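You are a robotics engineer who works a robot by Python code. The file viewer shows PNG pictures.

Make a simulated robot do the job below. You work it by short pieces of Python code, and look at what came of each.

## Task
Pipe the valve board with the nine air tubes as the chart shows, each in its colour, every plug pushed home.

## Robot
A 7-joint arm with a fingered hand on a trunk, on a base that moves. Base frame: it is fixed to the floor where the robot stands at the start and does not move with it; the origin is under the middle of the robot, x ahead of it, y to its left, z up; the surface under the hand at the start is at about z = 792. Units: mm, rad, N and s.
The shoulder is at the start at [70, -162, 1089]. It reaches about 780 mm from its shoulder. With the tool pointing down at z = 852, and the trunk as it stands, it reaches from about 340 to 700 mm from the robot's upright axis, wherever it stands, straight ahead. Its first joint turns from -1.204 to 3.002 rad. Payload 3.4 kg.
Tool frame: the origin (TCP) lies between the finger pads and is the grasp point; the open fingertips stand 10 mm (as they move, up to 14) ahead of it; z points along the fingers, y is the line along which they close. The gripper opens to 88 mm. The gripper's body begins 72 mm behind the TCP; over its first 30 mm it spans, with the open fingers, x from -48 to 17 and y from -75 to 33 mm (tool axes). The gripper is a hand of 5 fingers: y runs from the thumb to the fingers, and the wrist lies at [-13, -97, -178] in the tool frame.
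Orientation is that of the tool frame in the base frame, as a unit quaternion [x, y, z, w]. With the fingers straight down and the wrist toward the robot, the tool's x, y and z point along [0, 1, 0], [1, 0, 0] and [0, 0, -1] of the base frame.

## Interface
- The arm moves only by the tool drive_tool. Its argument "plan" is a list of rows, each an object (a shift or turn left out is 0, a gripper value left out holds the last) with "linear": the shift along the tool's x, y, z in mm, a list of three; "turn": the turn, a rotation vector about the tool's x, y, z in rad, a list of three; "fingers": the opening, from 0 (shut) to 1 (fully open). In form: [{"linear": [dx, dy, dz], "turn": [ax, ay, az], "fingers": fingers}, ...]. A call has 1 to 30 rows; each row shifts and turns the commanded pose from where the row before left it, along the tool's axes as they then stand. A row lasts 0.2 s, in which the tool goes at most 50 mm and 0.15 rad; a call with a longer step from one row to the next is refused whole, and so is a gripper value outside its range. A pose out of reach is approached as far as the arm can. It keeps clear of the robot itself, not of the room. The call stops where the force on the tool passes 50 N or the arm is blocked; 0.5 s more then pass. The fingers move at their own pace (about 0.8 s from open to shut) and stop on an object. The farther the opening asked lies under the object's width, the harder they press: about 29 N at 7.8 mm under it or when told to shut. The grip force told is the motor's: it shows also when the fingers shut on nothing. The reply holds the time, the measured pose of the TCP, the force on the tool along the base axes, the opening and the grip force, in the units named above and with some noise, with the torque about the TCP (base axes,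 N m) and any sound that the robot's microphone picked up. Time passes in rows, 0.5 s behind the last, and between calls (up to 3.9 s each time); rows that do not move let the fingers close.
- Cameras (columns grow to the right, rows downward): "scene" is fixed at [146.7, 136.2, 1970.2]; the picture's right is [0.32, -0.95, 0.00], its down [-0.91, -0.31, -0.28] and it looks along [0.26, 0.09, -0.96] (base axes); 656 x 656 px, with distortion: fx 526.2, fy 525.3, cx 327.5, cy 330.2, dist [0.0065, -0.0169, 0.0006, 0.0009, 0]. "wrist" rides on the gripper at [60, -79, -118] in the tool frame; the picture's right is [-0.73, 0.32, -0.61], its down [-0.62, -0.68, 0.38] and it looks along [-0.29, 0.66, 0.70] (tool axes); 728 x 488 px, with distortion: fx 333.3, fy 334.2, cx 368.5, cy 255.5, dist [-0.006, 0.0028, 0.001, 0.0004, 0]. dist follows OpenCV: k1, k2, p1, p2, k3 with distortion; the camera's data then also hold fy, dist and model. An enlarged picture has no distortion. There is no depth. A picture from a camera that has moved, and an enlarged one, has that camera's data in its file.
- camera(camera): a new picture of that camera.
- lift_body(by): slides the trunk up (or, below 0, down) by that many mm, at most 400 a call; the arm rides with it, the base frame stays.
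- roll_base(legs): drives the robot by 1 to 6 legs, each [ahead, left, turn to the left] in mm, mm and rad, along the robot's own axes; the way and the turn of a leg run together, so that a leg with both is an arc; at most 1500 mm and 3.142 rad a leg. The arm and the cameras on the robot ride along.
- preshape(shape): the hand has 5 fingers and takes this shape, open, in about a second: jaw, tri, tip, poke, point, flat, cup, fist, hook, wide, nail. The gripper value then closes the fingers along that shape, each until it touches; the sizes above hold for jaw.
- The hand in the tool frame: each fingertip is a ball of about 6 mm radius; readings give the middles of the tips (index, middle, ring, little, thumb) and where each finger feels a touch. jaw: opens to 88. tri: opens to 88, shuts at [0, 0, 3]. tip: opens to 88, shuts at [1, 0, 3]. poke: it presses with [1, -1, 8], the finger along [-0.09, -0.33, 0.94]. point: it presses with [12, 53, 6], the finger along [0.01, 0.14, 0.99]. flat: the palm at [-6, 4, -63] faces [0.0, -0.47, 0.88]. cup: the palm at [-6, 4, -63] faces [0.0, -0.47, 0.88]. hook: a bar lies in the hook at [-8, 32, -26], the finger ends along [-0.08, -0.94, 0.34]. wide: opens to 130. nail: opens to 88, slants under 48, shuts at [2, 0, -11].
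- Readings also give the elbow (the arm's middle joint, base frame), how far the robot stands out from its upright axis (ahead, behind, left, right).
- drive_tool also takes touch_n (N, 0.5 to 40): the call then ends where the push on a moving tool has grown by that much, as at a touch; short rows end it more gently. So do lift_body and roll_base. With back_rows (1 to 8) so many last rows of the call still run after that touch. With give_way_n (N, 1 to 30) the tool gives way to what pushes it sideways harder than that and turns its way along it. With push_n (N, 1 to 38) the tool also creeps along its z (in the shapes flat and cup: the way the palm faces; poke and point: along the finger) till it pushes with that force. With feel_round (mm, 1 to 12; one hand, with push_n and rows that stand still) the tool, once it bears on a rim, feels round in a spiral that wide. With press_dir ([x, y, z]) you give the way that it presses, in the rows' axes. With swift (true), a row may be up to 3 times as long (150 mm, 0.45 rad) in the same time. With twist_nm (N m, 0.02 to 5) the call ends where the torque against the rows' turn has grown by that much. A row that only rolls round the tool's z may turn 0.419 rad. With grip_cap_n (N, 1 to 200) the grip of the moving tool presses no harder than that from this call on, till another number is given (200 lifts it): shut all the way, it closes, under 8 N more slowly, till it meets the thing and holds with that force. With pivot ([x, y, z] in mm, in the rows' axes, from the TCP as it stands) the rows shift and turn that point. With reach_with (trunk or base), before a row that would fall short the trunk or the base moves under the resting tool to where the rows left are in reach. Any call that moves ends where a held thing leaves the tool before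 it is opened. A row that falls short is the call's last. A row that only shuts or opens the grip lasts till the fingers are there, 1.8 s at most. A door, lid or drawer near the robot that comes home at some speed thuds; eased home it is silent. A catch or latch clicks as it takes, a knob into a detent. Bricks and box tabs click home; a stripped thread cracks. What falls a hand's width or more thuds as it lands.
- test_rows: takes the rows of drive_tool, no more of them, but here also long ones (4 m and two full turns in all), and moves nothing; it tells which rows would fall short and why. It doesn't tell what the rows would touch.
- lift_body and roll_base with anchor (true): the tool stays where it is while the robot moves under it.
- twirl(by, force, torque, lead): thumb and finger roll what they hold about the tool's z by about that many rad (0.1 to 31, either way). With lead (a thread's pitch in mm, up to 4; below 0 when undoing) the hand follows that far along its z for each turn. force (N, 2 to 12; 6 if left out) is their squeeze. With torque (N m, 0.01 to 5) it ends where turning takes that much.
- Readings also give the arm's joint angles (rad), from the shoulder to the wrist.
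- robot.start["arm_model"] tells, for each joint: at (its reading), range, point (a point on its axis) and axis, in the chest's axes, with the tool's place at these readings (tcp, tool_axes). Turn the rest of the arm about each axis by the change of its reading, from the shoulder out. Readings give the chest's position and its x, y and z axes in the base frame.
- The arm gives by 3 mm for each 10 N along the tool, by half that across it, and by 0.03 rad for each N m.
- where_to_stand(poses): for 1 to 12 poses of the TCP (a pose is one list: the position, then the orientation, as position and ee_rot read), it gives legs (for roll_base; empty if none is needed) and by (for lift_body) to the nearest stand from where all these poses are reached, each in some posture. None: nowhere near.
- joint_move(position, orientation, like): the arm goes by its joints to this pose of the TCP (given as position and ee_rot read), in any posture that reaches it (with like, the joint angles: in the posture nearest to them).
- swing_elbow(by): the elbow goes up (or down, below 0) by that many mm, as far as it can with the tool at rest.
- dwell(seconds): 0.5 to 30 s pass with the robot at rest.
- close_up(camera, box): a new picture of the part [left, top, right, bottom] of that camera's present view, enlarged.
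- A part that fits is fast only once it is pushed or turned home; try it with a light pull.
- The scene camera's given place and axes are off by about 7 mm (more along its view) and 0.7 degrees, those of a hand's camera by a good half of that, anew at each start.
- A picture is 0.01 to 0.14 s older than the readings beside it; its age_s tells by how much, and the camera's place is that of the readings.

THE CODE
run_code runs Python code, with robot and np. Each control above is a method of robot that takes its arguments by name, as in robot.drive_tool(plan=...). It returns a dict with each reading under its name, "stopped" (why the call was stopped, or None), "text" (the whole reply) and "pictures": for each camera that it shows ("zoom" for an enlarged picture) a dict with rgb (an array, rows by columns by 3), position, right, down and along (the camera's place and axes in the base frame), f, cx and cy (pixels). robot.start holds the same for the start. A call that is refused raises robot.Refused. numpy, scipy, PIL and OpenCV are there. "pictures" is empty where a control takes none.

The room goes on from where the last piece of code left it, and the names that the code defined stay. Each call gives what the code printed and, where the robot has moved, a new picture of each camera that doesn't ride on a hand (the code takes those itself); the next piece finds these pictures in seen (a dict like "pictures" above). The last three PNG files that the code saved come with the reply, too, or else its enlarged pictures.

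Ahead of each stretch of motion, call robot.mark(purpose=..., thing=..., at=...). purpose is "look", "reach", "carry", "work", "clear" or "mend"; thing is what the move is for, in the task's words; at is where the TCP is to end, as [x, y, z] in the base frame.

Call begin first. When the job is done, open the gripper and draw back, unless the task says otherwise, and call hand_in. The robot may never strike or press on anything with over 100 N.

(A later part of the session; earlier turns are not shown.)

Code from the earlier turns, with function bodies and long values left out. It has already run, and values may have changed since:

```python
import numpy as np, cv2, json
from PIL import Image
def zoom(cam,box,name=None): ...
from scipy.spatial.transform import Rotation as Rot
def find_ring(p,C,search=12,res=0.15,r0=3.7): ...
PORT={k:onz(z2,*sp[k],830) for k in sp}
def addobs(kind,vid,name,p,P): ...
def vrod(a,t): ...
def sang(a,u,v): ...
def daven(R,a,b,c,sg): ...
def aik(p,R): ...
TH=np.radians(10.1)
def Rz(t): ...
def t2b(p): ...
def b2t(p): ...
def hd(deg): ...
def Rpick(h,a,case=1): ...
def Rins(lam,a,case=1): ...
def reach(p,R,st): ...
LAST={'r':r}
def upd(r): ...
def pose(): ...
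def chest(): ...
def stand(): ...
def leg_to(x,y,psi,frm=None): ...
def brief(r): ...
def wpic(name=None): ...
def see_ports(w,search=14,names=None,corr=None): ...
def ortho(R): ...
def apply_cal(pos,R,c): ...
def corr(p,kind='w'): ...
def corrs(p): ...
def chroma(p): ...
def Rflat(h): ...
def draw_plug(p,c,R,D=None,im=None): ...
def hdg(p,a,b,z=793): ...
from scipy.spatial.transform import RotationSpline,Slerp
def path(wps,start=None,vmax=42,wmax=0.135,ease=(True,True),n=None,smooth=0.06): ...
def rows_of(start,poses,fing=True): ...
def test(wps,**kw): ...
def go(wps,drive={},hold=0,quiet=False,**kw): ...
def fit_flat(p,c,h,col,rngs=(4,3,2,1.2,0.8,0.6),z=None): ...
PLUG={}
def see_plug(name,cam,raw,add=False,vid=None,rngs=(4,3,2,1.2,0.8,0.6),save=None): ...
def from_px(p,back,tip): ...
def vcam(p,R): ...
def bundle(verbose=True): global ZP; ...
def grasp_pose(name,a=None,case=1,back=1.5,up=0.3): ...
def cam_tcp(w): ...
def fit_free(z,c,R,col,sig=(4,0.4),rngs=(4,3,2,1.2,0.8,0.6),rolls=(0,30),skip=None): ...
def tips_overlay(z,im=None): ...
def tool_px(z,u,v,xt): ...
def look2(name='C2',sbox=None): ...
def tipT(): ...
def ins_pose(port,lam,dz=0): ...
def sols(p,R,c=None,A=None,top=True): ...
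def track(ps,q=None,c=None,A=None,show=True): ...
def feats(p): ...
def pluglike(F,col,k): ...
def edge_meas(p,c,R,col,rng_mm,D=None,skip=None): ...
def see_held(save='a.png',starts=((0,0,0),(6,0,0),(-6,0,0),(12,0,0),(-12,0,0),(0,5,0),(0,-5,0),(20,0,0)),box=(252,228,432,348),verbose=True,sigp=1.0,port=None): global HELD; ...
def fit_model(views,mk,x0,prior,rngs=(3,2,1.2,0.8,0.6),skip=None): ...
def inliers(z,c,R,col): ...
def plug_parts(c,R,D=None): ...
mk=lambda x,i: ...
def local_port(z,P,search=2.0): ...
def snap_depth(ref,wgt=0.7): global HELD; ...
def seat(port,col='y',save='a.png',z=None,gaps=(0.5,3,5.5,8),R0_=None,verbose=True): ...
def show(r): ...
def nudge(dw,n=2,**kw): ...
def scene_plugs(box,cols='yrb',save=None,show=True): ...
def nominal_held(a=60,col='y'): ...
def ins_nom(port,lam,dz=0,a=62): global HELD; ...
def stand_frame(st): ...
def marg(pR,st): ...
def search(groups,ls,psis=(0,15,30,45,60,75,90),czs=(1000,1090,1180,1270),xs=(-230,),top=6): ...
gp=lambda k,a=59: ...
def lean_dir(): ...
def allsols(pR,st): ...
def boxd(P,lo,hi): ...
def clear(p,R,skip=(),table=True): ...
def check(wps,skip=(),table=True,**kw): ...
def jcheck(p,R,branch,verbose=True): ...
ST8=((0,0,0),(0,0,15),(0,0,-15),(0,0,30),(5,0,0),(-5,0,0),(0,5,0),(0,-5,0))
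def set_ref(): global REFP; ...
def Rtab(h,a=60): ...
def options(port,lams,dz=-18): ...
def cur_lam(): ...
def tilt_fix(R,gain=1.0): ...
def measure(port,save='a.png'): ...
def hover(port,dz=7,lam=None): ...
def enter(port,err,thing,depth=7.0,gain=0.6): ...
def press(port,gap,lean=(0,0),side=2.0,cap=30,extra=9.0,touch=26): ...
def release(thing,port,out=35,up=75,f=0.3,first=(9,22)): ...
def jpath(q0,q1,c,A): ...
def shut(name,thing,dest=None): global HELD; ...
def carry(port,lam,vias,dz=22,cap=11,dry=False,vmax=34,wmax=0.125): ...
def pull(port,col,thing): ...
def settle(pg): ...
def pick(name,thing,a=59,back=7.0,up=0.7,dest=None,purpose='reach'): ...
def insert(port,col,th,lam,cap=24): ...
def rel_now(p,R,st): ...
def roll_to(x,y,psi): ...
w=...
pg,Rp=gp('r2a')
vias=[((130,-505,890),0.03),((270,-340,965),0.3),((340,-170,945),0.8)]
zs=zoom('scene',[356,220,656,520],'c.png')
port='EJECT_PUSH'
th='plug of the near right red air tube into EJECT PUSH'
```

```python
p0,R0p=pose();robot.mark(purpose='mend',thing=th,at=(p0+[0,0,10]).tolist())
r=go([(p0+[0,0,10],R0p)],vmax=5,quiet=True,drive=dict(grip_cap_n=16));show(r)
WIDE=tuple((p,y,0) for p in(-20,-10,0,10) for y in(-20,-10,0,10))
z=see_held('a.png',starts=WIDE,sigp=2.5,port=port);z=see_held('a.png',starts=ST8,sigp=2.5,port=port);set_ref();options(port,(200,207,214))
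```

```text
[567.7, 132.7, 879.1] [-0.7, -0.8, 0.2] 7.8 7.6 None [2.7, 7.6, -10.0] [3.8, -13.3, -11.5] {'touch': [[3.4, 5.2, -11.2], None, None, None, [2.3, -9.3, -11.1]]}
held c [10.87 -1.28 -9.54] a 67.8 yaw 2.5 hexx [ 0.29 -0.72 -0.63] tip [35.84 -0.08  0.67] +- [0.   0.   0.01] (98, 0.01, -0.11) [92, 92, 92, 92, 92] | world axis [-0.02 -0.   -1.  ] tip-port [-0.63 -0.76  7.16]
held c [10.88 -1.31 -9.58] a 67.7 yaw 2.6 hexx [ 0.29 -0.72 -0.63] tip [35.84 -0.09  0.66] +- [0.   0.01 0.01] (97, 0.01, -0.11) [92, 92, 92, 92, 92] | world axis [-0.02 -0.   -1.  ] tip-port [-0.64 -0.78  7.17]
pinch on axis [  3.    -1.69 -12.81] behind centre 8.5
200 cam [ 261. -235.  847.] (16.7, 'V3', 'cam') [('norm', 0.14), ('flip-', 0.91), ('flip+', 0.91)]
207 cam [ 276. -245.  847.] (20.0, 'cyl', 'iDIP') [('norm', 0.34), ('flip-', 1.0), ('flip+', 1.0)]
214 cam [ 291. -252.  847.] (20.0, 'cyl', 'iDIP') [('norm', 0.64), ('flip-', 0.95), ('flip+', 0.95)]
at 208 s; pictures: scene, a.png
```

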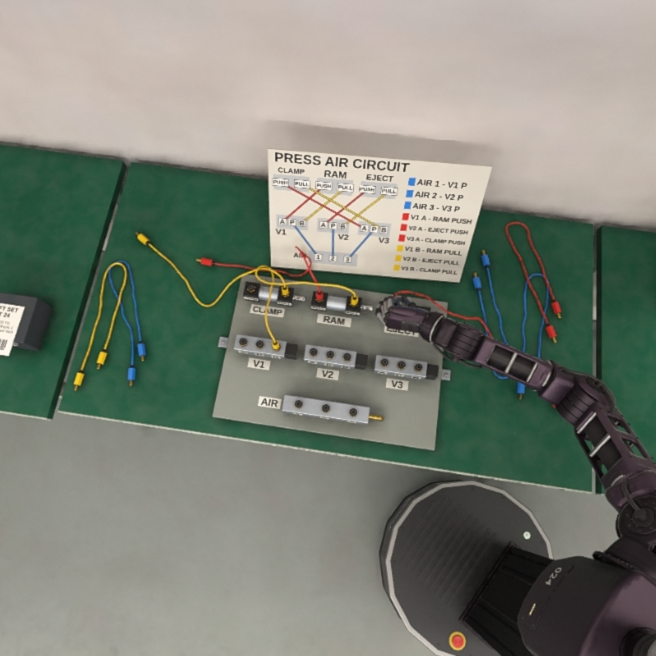

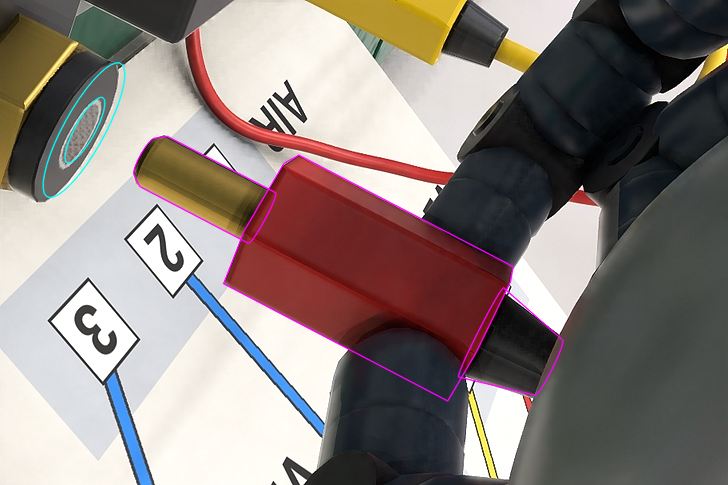

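```python
def centre(port,err,dz=2.2,tol=0.8):
    for i in range(4):
        if err[2]<dz+1.3 and np.linalg.norm(err[:2])<tol:break
        p0,R0p=pose();gain=0.9 if i==0 else 0.7
        d=np.r_[-err[:2]*gain,min(dz-err[2],0.0) if err[2]>1.2 else 0.8];Rn=tilt_fix(R0p,0.5) if i==0 else R0p
        r=go([(p0+R0p@tipT()+d-Rn@tipT(),Rn)],vmax=3,quiet=True,n=2 if np.linalg.norm(d)>2.5 else 1,hold=1)
        err=measure(port)
    return err
def enter(port,err,thing,depth=6.5):
    p0,R0p=pose();d=np.r_[-0.5*err[:2],-(err[2]+depth)];robot.mark(purpose='work',thing=thing,at=(p0+np.r_[-err[:2],-err[2]-14]).tolist())
    r=upd(robot.drive_tool(plan=[{'linear':(R0p.T@d/5).tolist()}]*5,touch_n=3.5));show(r)
    dep=p0[2]-pose()[0][2]-err[2];print('depth about %.1f'%dep,'drift',(pose()[0]-p0)[:2]);return dep
def insert(port,col,th,lam,cap=24,first=True):
    err=hover(port,7,lam) if first else measure(port)
    err=centre(port,err)
    if np.linalg.norm(err[:2])>1.3: print('NOT CENTRED');return False
    dep=enter(port,err,th)
    g,c,R=seat(port,col,save='b.png',gaps=(5,7,9,12,14))
    if not(dep>2.8 and 4.5<g<11.5 and np.degrees(np.linalg.norm(R[:2,2]))<7): print('NOT IN');return False
    r=press(port,g,np.degrees(-R[:2,2]),side=1.2,cap=cap,extra=10)
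    if 'snap' in str(r.get('heard')): return pull(port,col,th)
    g,c,R=seat(port,col);print('NO SNAP');return False
ok=insert(port,'r',th,205,cap=26,first=False)
```

```text
held c [10.87 -1.29 -9.55] a 67.7 yaw 2.6 hexx [ 0.29 -0.72 -0.63] tip [35.84 -0.08  0.67] +- [0.   0.01 0.01] (98, 0.01, -0.11) [92, 92, 92, 92, 91] | world axis [-0.02 -0.   -1.  ] tip-port [-0.63 -0.76  7.16]
depth snap -0.0 ring [ 0.61 -0.15 -0.26] 7.3 tip error [-1.25 -0.64  7.42]
held c [10.82 -1.43 -9.49] a 67.8 yaw 2.6 hexx [ 0.29 -0.73 -0.62] tip [35.79 -0.2   0.69] +- [0.   0.01 0.01] (98, 0.01, -0.11) [92, 92, 92, 92, 92] | world axis [-0.01 -0.01 -1.  ] tip-port [-0.86 -0.46  1.85]
depth snap -0.0 ring [-0.71  0.17  0.06] 6.8 tip error [-0.16 -0.66  1.79]
[567.9, 133.5, 866.6] [-1.0, 1.1, 1.7] 11.2 8.0 None [2.7, 7.6, -10.0] [2.7, -12.7, -12.0] {'touch': [[3.2, 4.6, -10.1], None, None, None, [1.9, -8.1, -11.1]]}
depth about 4.2 drift [-1.   0.3]
gap 9.2 lean of top (deg) [-0.5  -0.09] shift [ 0.29 -0.11] (75, 0.02, -0.13) [(72, 9.2), (72, 9.2), (67, 8.8), (67, 8.8)]
[569.0, 133.6, 856.0] [-0.8, 1.5, 14.3] 25.9 7.6 None [2.5, 8.6, -10.1] [0.9, -11.0, -11.4] {'touch': [[3.0, 6.6, -10.4], None, None, None, [1.0, -7.3, -12.5]], 'heard': 'snap'}
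[569.7, 132.3, 856.5] [-1.0, 1.9, 0.1] 26.2 6.6 None [2.5, 8.6, -10.1] [3.5, -10.5, -11.5] {'touch': [[3.7, 5.1, -8.6], None, None, None, [3.3, -7.6, -10.9]]}
[569.8, 134.5, 858.6] [-1.4, 0.8, -3.8] 21.0 6.6 None [3.7, 7.8, -10.0] [3.4, -12.2, -11.8] {'touch': [[4.3, 4.1, -10.6], None, None, None, [4.7, -7.9, -10.5]]}
gap -0.7 lean of top (deg) [ 0.54 -2.73] shift [ 1.04 -0.28] (52, 0.05, -0.04) [(44, -0.7), (44, -0.8), (43, -0.7), (41, -1.0)]
HOLDS
at 215 s; pictures: scene, b.png, a.png
```

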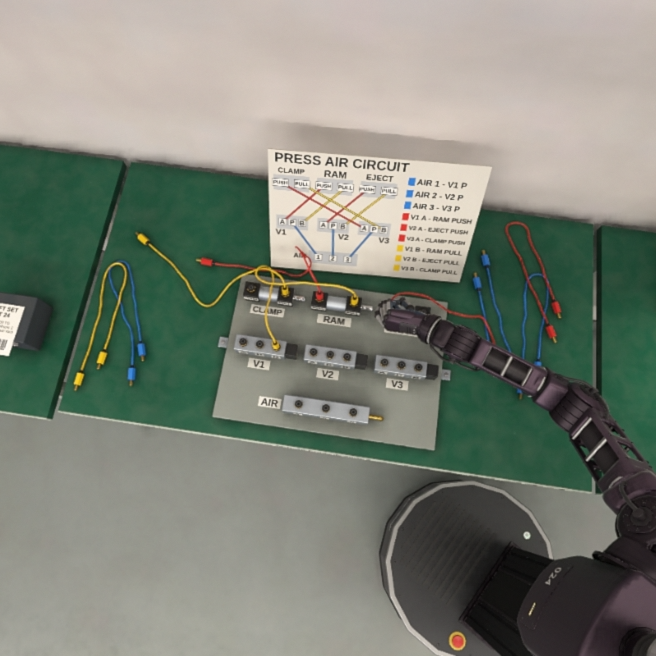

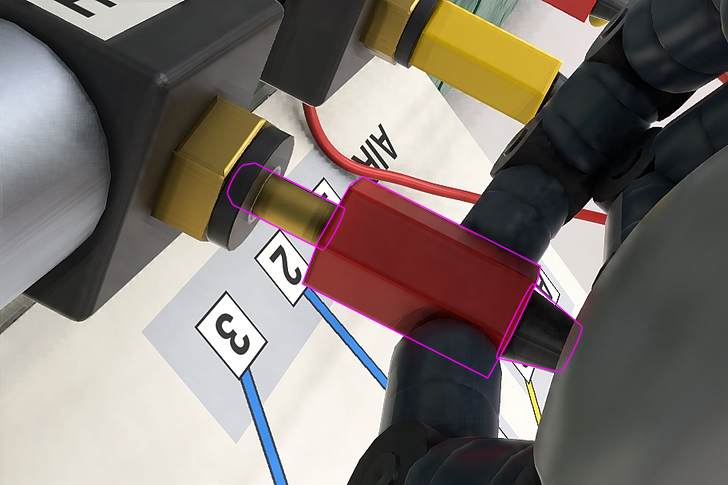

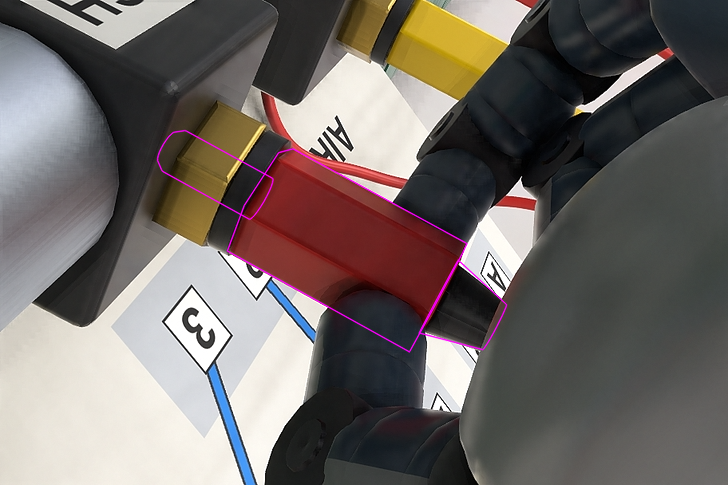

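```python
release('plug of the near right red air tube in EJECT PUSH',port,out=55,up=85,first=(16,22))
Image.fromarray(wpic()['rgb']).save('a.png')
found=scene_plugs([396,220,656,480],save='b.png')
```

```text
clear (28.0, 'V3', 'cam')
time: 218.0 | position: [524.7, 101.5, 943.4] | force: [-0.4, -0.6, -0.4] | torque: [-0.02, 0.0, 0.01] | opening: 25.8 | grip_force: 0.0 | joint angles: [0.374, 0.674, -0.244, 1.901, -2.782, 0.867, 2.208] | stopped: None
    joints allow a turn about the tool's z of : [1.047, -2.443]
0 y table [ 492.4  -127.72] hdg 97 (18, 0.03, -0.11) 121
1 r table [ 424.41 -518.99] hdg 200 (86, 0.08, 0.62) 127
2 r table [ 362.32 -508.59] hdg 204 (91, 0.09, 0.54) 154
3 b table [ 520.02 -341.68] hdg 14 (86, 0.21, 0.65) 95
4 b table [ 457.11 -326.15] hdg 15 (85, 0.18, 0.58) 108
at 218 s; pictures: scene, a.png, b.png
```

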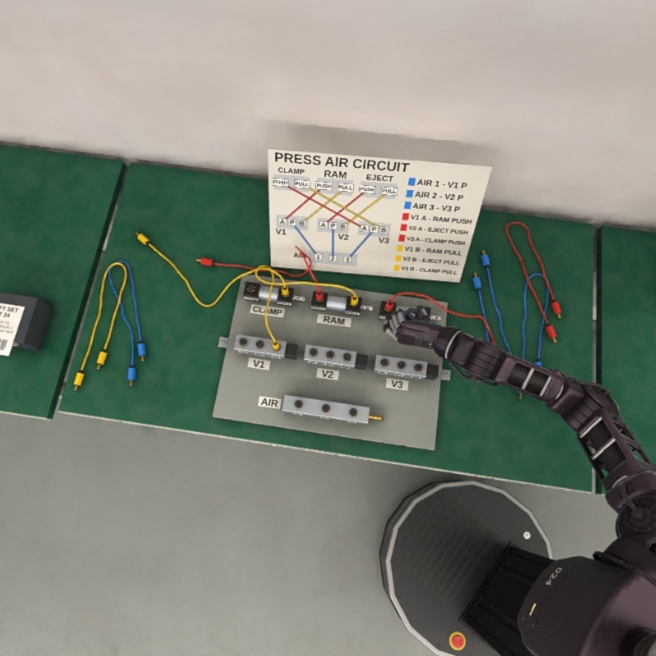

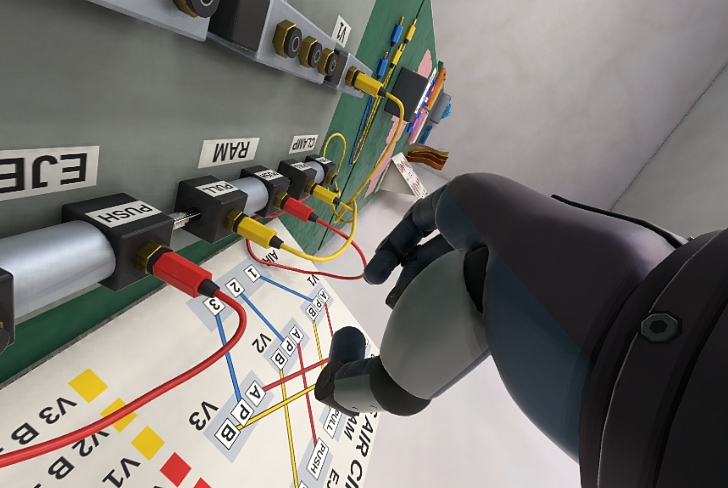

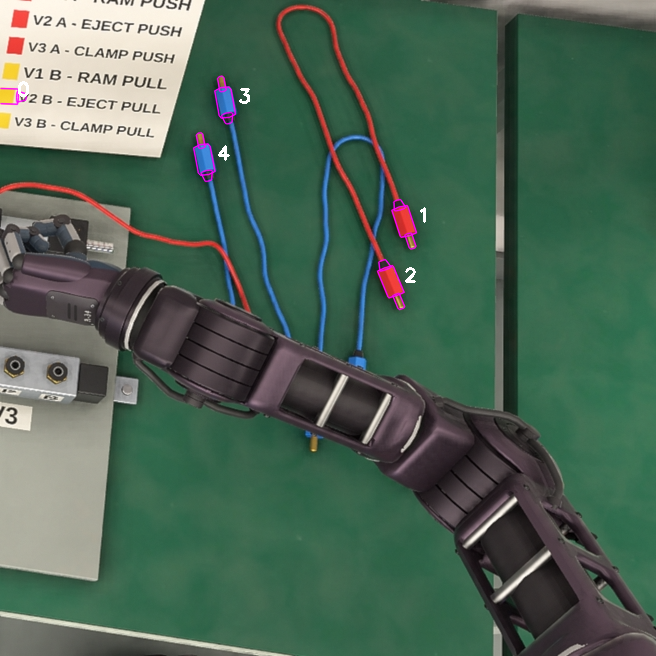

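```python
zc_=corrs(zs);c,h=from_px(zc_,(428,398),(466,427));c,h,e=fit_flat(zc_,c,h,'r');PLUG['r2b']=(c,h,'r');print(b2t(c),np.degrees(h-TH)%360,e)
pg,Rp=gp('r2b');p_,R_=pose();sl=Slerp([0,1],Rot.from_matrix([R_,Rp]))
for s in allsols((pg,Rp),stand()):print(s)
wps=[(t2b((235,-330,975)),sl(0.55).as_matrix(),0.33),(pg+[0,0,85],Rp,0.33)]
check(wps+[(pg,Rp)]);track(path(wps+[(pg,Rp)])[1])
```

```text
[ 185.06 -533.47  787.  ] 236.67530290585324 (115, 0.19, 0.79)
('norm', 0.16, array([ 1.51,  1.44, -2.41,  1.55, -0.77,  1.21,  1.43]), array([ 233., -636., 1127.]))
('flip+', 0.16, array([ 1.51,  1.44, -2.41,  1.55,  2.37, -1.21, -1.71]), array([ 233., -636., 1127.]))
17 rows | every row is in reach | clear (-0.1, 'table', 'ttip') row 16 | track {'q': [0.52, 1.48, -1.29, 1.56, -0.92, 1.31, 1.53], 'margin': 0.04, 'end': 0.1, 'step': 0.25, 'cost': 3.93, 'elbow': 944.56}
[ 0.38  0.74 -0.27  1.93 -2.72  0.9   2.26] 0.14 [ 172.11 -540.15  944.56]
[ 0.38  1.05 -0.22  2.08 -2.19  1.12  2.34] 0.29 [ 212.38 -594.64 1013.47]
[ 0.34  1.38 -0.2   2.07 -1.57  1.18  2.28] 0.23 [ 226.38 -645.23 1099.97]
[ 0.25  1.73 -0.48  1.98 -0.99  1.09  1.93] 0.33 [ 214.58 -675.33 1192.76]
[ 0.49  1.69 -1.    1.82 -0.88  1.33  1.7 ] 0.08 [ 212.71 -683.58 1170.11]
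[ 0.53  1.5  -1.28  1.59 -0.92  1.32  1.54] 0.09 [ 222.   -660.68 1112.82]
[ 0.52  1.48 -1.29  1.56 -0.92  1.31  1.53] 0.1 [ 222.5  -657.14 1105.74]
max step 0.24650837253465974
at 218 s; pictures: scene
```

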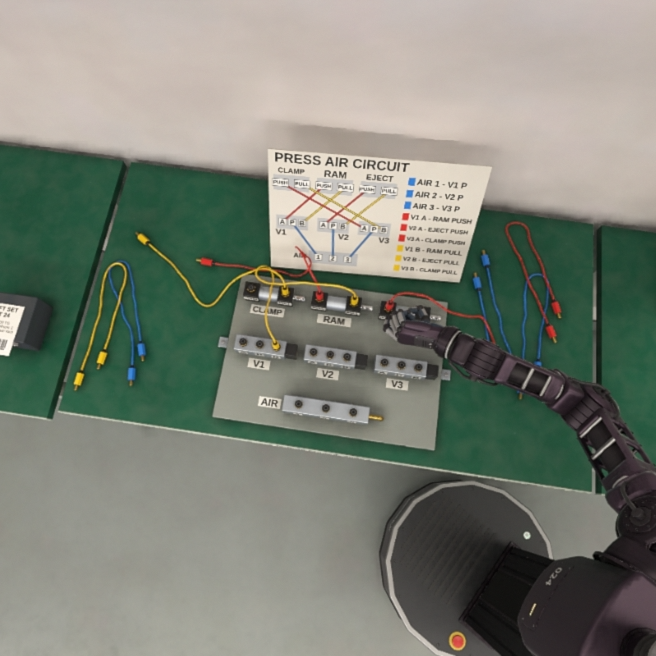

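```python
th='free plug of the near right red air tube';robot.mark(purpose='reach',thing=th,at=pg.tolist())
r=go(wps,quiet=True,hold=1);print(r['joint angles'],r['stopped'])
w=wpic('a.png');z=see_plug('r2b','wrist',w,save='b.png',rngs=(8,6,4,3,2,1.2,.8,.6));zs=zoom('scene',[456,300,626,470],'c.png')
```

```text
[0.049, 1.712, -0.726, 1.761, -0.798, 1.365, 1.588] None
r2b wrist [ 478.14 -312.52  787.  ] -113.9 d [ 2.04 -0.84] -0.6 (46, 0.03, -0.0)
at 222 s; pictures: scene, a.png, b.png, c.png
```

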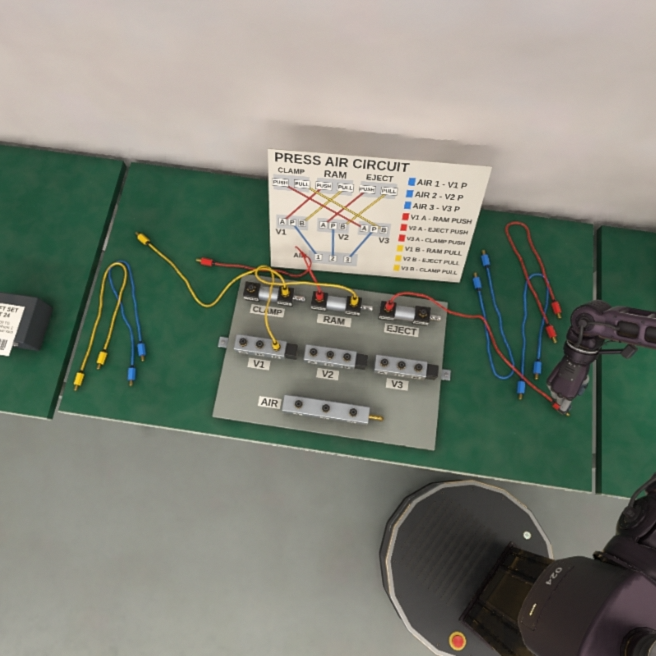

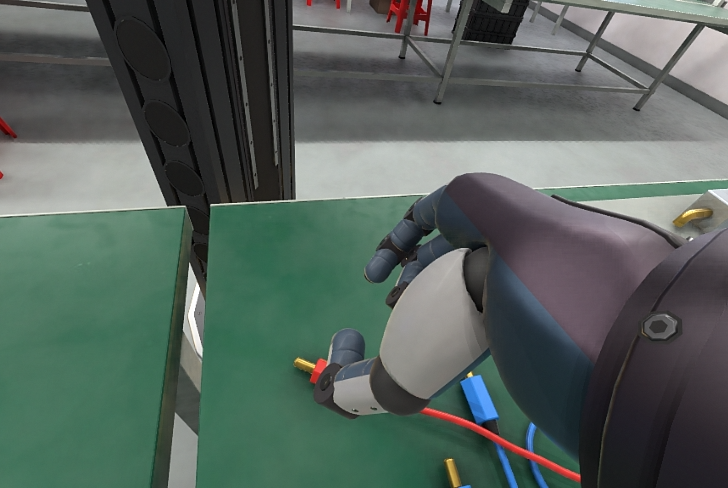

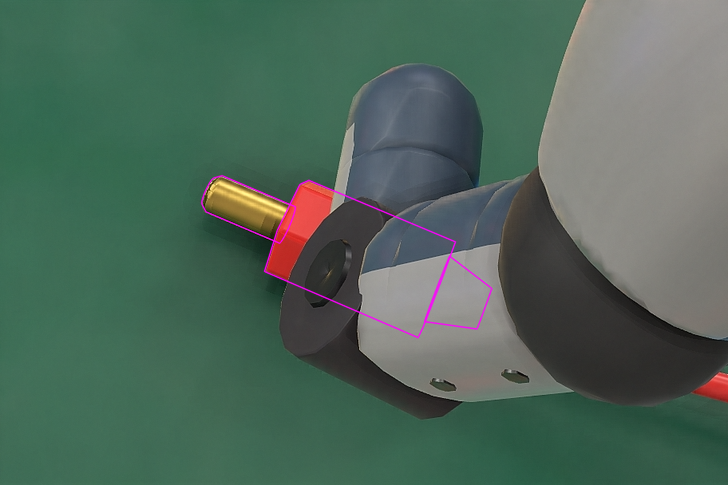

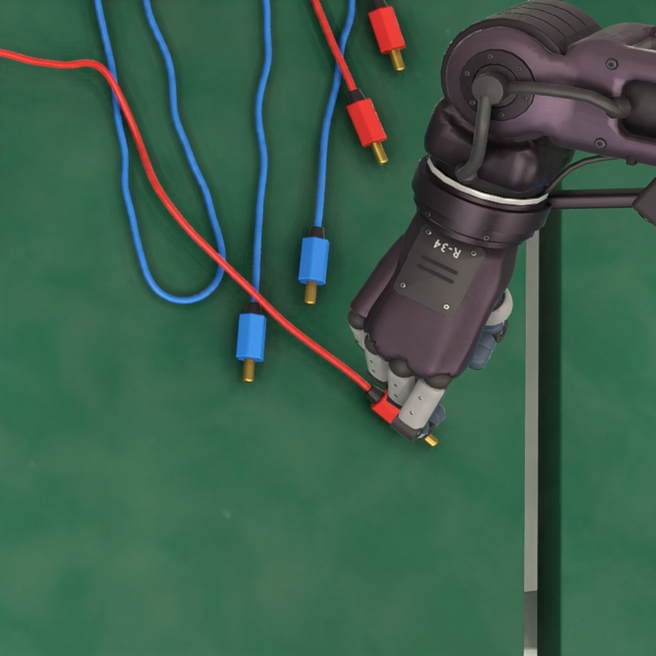

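```python
if pick('r2b',th,dest=ins_nom('V2A',220,-14)[0]):
    vias=[((200,-515,885),0.03),((275,-300,985),0.3),((265,-50,975),0.75)]
    options('V2A',(210,220,230));carry('V2A',222,vias,dry=True)
```

```text
r2b wrist [ 476.6  -312.25  787.  ] -113.3 d [-1.54  0.27] 0.6 (97, 0.02, 0.14)
[478.2, -310.7, 776.9] [-0.9, 0.0, 2.0] 0.1 27.7 None [1.8, 20.0, -10.1] [0.8, -21.2, -12.5] {'touch': [None, [-9.6, -0.4, -20.9], None, None, None]}
off [ 0.87 -0.91 -0.29]
[478.2, -310.9, 776.6] [-0.2, -0.1, 0.1] 5.1 9.0 None [2.9, 7.7, -9.7] [2.0, -15.0, -11.2] {'mean force': [0.06, 0.0, 0.43], 'touch': [[3.0, 5.5, -11.5], None, None, None, [1.7, -9.7, -10.4]]}
[478.7, -310.4, 791.5] [0.0, 1.2, -0.5] 8.3 8.2 None [3.1, 8.2, -10.6] [1.3, -13.3, -11.5] {'touch': [[3.4, 4.7, -10.9], None, None, None, [1.6, -10.1, -9.1]]}
held c [  6.63  -4.24 -13.5 ] a 60.3 yaw -0.9 hexx [-0.17 -0.95  0.26] tip [30.08 -4.68 -0.12] +- [0.02 0.06 0.09] (96, 0.06, -0.32) [64, 64, 64, 63, 63] | world axis [-0.38 -0.92  0.02]
pinch on axis [  4.35  -4.2  -14.8 ] behind centre 2.6
deeper than the tips by 3.8
210 cam [148. -90. 852.] (8.7, 'V2P', 'tIP') [('flip-', 0.69), ('flip+', 0.69)]
220 cam [ 170. -100.  852.] (10.9, 'V2P', 'tIP') [('norm', 0.3), ('flip-', 0.66), ('flip+', 0.66)]
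230 cam [ 194. -105.  852.] (6.3, 'V3', 'cam') [('norm', 0.59), ('flip-', 0.59), ('flip+', 0.59)]
25 rows | would fall short: row 20, 21, 22, 23, 24, 25 (row 20: joint 1, 2 at its end (1 is at the shoulder); short by 20.0 mm and 0.052 rad; another posture of the arm reaches the last pose; with reach_with the robot looks for a place from which the rows are in reach) | clear (11.4, 'V2P', 'tIP') row 24 | track {'q': [0.78, 0.34, -0.71, 1.1, -2.48, 0.44, 1.94], 'margin': 0.01, 'end': 0.39, 'step': 1.95, 'cost': 28.12, 'elbow': 954.29}
[-0.33  1.49 -0.32  1.62 -0.98  1.4   1.61] 0.01 [ 214.48 -676.61 1108.71]
[-0.43  1.95 -0.3   1.73 -0.52  1.22  1.45] 0.2 [ 226.71 -620.8  1235.65]
[-0.62  2.07  0.1   1.59 -0.42  1.17  1.5 ] 0.24 [ 229.67 -574.98 1256.26]
[-0.83  2.19  0.43  1.49 -0.43  0.92  1.55] 0.32 [ 231.1  -521.94 1258.54]
[ 1.1   0.85 -0.82  1.47 -1.71  1.17  2.06] 0.24 [ 232.12 -468.05 1066.84]
[ 0.89  0.52 -0.7   1.36 -2.28  0.8   2.04] 0.58 [ 174.14 -406.75  990.99]
[ 0.82  0.38 -0.71  1.21 -2.51  0.55  2.03] 0.35 [ 139.51 -384.55  965.54]
max step 1.9530083673883087
at 229 s; pictures: scene, a.png
```

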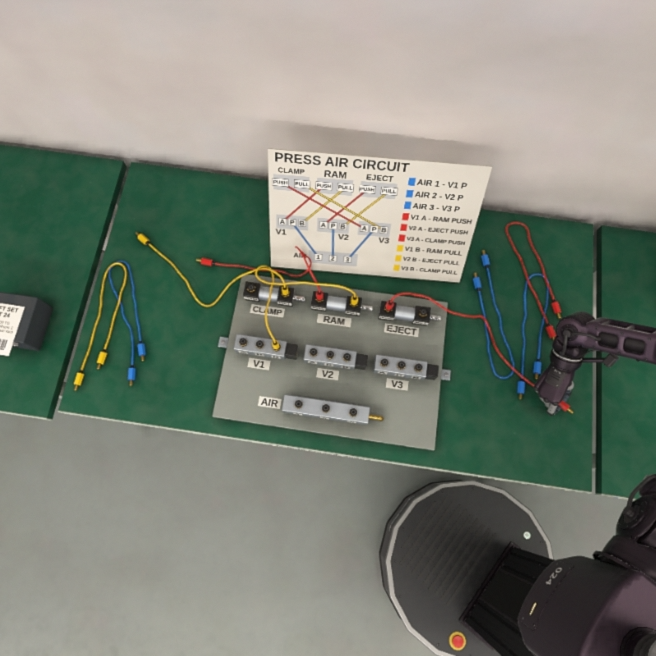

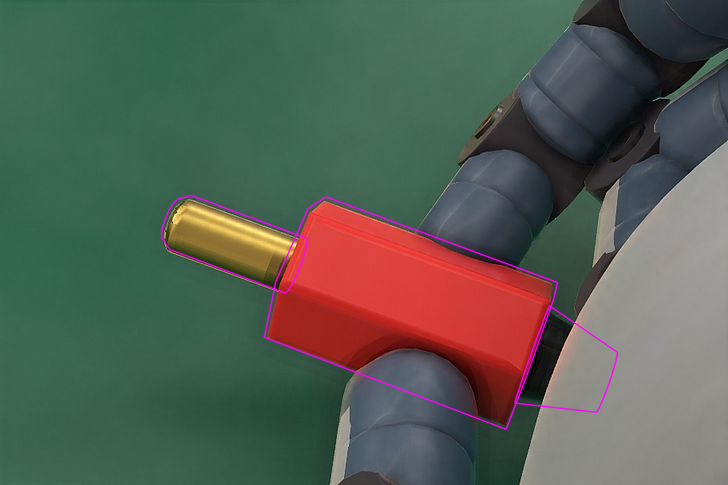

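```python
import inspect
print(pose()); print(stand())
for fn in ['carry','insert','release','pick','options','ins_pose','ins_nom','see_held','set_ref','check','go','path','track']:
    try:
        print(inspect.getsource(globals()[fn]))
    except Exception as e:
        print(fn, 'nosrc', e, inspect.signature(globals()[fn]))
r=robot.camera(camera='scene')
from PIL import Image
Image.fromarray(r['pictures']['scene']['rgb']).save('s0.png')
wpic('w0.png')
```

```text
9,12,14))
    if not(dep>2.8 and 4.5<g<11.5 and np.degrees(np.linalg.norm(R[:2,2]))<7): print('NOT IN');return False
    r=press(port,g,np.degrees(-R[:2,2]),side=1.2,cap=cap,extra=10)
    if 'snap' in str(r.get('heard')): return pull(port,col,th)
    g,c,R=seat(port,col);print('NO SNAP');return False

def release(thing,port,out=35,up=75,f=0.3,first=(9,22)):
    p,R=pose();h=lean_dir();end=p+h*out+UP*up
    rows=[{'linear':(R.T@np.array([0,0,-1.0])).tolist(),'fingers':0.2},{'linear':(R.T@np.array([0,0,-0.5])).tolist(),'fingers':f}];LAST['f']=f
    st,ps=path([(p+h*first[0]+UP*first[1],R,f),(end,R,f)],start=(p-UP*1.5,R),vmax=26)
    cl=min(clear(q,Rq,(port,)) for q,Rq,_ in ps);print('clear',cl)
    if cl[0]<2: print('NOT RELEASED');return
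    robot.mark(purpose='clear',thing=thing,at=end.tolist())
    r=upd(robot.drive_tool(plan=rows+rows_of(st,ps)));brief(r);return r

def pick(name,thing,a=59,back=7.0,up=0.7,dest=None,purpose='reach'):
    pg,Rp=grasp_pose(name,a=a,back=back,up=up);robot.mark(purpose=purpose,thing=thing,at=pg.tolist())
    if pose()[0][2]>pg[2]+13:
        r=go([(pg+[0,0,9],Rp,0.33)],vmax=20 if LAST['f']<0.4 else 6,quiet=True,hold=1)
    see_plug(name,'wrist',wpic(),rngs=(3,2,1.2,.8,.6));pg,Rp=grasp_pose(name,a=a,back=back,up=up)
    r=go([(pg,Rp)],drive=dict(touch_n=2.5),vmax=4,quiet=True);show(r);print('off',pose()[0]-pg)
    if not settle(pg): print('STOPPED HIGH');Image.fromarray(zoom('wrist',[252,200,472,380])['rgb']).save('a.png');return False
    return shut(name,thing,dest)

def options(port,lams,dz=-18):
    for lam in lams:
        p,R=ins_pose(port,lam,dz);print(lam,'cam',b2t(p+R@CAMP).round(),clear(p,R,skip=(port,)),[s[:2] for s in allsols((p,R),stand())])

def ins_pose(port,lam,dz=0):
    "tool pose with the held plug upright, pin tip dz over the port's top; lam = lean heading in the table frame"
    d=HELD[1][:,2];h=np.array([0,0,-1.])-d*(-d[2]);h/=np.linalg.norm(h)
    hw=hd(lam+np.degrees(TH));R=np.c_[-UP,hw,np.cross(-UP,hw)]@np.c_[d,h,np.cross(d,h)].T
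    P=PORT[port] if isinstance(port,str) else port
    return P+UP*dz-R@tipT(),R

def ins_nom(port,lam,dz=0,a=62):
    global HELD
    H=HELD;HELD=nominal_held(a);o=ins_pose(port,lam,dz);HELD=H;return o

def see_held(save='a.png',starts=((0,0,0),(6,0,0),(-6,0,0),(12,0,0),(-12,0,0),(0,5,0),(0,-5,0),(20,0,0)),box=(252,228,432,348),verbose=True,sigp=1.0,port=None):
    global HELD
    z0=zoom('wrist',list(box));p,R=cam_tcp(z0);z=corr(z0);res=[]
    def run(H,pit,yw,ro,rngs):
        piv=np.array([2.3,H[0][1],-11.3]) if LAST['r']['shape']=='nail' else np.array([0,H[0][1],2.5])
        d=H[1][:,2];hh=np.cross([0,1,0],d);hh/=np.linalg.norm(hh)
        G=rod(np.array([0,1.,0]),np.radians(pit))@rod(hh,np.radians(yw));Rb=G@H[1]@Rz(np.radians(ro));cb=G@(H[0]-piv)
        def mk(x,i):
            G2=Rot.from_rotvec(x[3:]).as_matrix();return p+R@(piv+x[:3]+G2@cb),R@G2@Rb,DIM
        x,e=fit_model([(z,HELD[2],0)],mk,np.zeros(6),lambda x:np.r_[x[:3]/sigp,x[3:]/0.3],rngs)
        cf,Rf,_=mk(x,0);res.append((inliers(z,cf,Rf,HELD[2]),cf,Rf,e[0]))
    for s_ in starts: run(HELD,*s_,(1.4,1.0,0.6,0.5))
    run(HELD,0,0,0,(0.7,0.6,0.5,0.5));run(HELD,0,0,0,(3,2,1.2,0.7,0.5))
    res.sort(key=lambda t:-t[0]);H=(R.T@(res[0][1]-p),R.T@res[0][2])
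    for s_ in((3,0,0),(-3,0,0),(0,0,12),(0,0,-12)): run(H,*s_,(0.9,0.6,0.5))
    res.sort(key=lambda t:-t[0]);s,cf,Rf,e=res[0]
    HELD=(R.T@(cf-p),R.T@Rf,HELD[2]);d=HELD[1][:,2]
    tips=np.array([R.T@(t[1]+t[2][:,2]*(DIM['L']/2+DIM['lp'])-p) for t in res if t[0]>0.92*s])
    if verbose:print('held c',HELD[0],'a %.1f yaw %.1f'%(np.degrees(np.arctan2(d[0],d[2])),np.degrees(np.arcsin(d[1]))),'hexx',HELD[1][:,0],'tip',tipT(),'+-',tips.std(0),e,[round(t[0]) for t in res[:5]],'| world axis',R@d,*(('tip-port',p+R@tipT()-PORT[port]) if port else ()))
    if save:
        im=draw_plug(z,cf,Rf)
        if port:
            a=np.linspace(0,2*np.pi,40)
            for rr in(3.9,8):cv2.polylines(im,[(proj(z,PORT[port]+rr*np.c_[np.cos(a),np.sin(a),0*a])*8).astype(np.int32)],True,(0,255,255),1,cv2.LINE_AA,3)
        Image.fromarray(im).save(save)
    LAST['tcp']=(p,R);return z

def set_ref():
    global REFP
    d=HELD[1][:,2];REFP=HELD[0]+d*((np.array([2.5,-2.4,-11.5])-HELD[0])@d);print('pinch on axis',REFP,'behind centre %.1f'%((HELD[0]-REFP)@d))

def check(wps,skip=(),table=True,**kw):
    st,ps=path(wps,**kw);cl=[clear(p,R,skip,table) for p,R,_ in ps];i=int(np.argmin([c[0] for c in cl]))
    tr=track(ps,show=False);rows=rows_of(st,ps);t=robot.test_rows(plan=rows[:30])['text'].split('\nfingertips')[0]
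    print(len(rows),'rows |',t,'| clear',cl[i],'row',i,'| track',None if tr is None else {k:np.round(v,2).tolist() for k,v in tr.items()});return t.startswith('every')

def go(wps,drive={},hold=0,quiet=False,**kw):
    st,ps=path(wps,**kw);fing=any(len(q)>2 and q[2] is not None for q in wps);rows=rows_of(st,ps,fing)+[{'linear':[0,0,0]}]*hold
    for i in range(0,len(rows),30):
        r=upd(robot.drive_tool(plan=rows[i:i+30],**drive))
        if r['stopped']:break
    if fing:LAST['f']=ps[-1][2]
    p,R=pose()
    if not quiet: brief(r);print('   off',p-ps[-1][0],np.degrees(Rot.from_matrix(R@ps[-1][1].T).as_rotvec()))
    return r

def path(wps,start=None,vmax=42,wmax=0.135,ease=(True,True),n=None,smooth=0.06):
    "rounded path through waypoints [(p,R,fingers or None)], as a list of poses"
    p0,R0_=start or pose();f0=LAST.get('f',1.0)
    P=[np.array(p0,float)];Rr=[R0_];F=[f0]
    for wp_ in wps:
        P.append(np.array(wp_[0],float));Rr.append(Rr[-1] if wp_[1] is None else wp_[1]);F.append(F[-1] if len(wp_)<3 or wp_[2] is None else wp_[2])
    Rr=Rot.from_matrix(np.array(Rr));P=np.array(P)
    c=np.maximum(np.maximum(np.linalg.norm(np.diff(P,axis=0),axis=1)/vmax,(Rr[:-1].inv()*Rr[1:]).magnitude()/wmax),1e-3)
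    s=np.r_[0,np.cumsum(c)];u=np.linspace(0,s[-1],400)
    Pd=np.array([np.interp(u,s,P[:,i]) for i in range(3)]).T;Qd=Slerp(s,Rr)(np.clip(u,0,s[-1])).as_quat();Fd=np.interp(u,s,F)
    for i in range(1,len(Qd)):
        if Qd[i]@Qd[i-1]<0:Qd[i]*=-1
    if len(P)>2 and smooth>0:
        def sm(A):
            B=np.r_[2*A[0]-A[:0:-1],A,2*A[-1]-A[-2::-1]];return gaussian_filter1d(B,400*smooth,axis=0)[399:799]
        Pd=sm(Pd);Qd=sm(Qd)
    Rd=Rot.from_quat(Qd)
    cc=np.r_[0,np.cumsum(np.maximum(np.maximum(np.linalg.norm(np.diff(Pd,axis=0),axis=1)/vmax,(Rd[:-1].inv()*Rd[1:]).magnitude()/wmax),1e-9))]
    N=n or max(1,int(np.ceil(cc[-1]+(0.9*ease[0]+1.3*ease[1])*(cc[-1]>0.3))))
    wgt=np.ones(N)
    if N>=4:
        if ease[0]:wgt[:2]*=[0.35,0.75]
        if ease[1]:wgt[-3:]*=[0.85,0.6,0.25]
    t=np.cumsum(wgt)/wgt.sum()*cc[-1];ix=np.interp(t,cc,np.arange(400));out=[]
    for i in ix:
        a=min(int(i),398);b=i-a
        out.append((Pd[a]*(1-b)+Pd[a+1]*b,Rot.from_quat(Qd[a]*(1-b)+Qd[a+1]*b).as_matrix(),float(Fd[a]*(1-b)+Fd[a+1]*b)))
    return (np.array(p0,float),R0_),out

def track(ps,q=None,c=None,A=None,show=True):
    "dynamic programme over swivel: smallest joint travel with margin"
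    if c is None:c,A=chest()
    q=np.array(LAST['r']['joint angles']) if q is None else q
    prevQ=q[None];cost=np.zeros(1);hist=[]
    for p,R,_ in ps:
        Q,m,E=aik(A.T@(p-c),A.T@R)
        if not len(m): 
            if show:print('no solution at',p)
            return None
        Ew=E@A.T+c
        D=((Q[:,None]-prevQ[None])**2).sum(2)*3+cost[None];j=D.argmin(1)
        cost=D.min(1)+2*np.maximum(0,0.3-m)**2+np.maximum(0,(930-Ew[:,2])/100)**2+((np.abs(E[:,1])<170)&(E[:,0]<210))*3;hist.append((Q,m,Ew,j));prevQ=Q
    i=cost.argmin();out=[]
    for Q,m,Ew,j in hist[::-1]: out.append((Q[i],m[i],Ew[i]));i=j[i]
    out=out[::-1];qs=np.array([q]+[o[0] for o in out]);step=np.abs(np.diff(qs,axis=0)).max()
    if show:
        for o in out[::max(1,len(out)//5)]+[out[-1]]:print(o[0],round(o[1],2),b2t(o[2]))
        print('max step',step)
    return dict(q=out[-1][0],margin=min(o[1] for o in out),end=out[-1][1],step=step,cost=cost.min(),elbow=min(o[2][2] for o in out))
at 229 s; pictures: s0.png, w0.png
```

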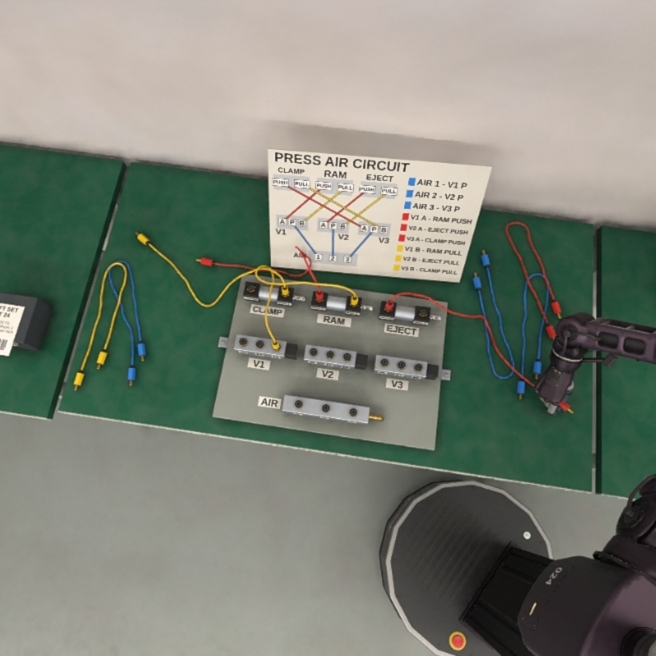

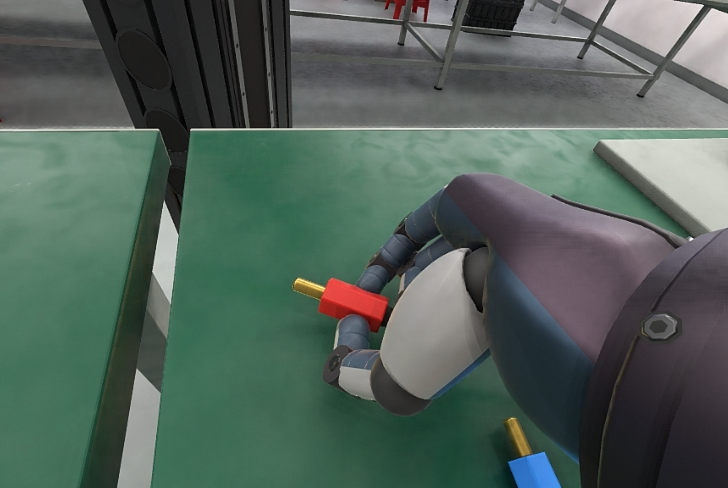

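```python
print(pose()); print(stand()); print(LAST['r']['joint angles'])
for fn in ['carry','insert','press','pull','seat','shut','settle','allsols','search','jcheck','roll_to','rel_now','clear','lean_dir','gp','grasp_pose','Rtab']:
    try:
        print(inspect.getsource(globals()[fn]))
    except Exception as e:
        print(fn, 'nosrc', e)
```

```text
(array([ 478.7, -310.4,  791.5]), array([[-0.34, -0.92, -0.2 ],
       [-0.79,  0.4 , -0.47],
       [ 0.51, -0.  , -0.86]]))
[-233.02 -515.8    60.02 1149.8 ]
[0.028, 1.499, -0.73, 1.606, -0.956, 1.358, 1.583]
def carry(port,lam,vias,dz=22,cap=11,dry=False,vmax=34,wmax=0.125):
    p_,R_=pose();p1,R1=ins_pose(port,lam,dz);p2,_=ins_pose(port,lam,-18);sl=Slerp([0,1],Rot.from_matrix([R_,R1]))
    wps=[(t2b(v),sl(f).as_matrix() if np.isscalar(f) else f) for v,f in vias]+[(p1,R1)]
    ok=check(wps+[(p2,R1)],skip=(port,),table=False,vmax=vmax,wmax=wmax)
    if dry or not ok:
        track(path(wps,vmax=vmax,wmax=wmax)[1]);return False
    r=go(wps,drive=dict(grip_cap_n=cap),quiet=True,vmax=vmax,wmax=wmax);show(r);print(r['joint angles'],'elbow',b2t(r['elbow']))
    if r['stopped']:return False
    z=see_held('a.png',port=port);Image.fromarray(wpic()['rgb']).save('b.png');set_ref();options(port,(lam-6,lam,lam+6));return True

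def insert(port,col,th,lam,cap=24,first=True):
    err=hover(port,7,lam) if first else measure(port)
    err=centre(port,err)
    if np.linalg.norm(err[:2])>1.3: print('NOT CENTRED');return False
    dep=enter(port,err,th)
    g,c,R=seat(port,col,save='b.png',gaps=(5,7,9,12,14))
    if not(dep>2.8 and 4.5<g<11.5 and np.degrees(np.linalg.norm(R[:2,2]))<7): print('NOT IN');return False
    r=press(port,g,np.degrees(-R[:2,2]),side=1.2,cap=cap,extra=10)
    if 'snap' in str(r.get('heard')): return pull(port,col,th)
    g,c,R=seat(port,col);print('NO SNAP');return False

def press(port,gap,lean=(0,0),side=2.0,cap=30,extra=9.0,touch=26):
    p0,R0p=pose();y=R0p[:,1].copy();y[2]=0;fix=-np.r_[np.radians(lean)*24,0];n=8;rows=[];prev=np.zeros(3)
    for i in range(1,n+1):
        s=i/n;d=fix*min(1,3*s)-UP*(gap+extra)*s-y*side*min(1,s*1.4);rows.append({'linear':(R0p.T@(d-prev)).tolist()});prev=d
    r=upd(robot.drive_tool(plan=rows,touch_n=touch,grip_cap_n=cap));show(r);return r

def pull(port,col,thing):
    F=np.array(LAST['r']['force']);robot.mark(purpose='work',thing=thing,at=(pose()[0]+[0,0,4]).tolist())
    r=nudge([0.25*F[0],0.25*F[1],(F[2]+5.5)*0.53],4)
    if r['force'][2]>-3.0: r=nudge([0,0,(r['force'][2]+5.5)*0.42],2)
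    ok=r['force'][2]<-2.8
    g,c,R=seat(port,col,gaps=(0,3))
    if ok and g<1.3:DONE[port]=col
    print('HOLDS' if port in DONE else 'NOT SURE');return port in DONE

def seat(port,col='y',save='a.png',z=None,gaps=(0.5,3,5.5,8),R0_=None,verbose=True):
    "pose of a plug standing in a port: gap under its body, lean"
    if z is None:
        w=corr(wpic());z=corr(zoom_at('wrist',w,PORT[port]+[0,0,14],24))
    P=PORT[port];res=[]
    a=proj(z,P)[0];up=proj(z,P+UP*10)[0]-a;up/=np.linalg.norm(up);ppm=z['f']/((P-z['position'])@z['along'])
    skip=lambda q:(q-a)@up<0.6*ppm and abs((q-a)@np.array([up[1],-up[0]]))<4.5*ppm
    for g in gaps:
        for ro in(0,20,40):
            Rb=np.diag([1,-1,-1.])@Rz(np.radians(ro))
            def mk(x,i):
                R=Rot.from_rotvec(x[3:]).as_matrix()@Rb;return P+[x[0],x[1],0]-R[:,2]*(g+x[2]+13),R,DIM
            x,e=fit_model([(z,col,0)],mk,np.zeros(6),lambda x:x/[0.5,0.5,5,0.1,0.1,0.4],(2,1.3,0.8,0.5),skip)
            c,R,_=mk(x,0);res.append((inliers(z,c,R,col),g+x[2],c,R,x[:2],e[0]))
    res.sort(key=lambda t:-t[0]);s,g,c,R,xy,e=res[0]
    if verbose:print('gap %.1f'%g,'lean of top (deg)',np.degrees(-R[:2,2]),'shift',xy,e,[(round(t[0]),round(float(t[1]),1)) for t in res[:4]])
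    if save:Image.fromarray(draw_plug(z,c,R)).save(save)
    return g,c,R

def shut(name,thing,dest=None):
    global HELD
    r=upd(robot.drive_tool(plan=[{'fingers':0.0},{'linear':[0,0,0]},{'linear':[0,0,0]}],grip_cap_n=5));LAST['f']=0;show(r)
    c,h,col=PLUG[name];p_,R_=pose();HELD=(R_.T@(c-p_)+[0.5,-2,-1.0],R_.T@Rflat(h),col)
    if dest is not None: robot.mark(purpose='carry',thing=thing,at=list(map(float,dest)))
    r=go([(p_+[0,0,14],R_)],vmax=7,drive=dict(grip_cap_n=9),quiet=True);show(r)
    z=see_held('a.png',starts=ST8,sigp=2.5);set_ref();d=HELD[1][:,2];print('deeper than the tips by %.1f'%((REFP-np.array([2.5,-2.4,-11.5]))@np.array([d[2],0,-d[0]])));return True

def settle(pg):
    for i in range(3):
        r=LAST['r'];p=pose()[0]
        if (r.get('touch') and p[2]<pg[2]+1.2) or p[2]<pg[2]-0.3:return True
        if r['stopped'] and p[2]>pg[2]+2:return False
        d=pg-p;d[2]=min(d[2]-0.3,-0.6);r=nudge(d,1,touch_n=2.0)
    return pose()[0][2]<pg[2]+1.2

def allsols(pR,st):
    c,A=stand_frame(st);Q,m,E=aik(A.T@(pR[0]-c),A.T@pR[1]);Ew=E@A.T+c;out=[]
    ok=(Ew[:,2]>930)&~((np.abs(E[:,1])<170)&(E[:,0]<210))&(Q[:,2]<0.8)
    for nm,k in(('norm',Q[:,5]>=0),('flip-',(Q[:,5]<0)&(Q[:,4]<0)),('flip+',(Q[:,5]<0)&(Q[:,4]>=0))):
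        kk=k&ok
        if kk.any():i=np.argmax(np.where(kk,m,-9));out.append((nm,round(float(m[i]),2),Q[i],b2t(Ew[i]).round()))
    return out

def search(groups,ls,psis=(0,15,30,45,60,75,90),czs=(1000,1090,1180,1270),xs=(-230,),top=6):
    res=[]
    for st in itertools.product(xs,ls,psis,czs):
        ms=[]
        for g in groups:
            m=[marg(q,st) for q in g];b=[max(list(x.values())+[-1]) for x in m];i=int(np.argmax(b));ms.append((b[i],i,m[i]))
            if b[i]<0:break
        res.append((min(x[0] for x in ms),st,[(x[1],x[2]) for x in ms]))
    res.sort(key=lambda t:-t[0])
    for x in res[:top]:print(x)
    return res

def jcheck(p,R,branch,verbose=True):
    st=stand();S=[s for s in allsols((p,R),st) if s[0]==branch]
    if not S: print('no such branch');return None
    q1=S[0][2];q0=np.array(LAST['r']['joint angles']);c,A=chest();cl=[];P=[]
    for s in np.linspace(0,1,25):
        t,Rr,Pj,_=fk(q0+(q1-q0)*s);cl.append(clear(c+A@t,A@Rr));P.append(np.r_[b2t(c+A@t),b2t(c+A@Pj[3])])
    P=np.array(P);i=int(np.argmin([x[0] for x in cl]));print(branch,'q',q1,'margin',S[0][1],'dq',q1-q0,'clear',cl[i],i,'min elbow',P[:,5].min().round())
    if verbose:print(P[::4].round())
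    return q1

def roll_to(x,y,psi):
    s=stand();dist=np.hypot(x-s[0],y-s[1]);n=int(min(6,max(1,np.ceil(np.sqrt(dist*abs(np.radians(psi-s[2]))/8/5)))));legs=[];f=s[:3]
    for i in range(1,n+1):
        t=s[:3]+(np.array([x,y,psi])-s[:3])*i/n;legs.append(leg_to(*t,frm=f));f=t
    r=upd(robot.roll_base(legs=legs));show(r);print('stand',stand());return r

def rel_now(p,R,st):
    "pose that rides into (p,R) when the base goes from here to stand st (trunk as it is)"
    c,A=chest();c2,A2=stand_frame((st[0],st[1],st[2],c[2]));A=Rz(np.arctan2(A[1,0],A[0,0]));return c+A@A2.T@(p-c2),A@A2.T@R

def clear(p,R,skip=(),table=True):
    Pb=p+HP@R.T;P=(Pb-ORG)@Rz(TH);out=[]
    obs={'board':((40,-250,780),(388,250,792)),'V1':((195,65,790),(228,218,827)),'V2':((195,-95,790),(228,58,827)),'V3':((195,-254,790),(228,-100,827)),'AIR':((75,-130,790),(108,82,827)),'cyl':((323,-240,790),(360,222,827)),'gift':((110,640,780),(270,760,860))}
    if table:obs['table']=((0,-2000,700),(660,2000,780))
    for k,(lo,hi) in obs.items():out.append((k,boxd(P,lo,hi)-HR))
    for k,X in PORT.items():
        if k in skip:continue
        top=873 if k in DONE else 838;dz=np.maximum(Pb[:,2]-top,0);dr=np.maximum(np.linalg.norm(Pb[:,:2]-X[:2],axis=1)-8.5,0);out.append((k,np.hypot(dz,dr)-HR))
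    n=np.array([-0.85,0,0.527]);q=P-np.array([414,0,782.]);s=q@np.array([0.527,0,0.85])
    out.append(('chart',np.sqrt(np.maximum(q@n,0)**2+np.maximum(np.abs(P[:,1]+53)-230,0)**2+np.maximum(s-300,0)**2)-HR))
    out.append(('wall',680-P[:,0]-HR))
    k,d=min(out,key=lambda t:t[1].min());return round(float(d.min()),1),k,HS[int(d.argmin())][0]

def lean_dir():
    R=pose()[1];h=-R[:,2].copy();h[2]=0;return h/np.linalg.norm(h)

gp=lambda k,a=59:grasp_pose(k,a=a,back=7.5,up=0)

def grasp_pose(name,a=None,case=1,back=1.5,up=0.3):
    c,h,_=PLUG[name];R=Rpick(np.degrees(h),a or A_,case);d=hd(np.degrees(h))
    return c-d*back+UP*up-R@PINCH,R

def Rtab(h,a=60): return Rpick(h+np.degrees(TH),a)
at 229 s; pictures: none, as the robot has not moved
```

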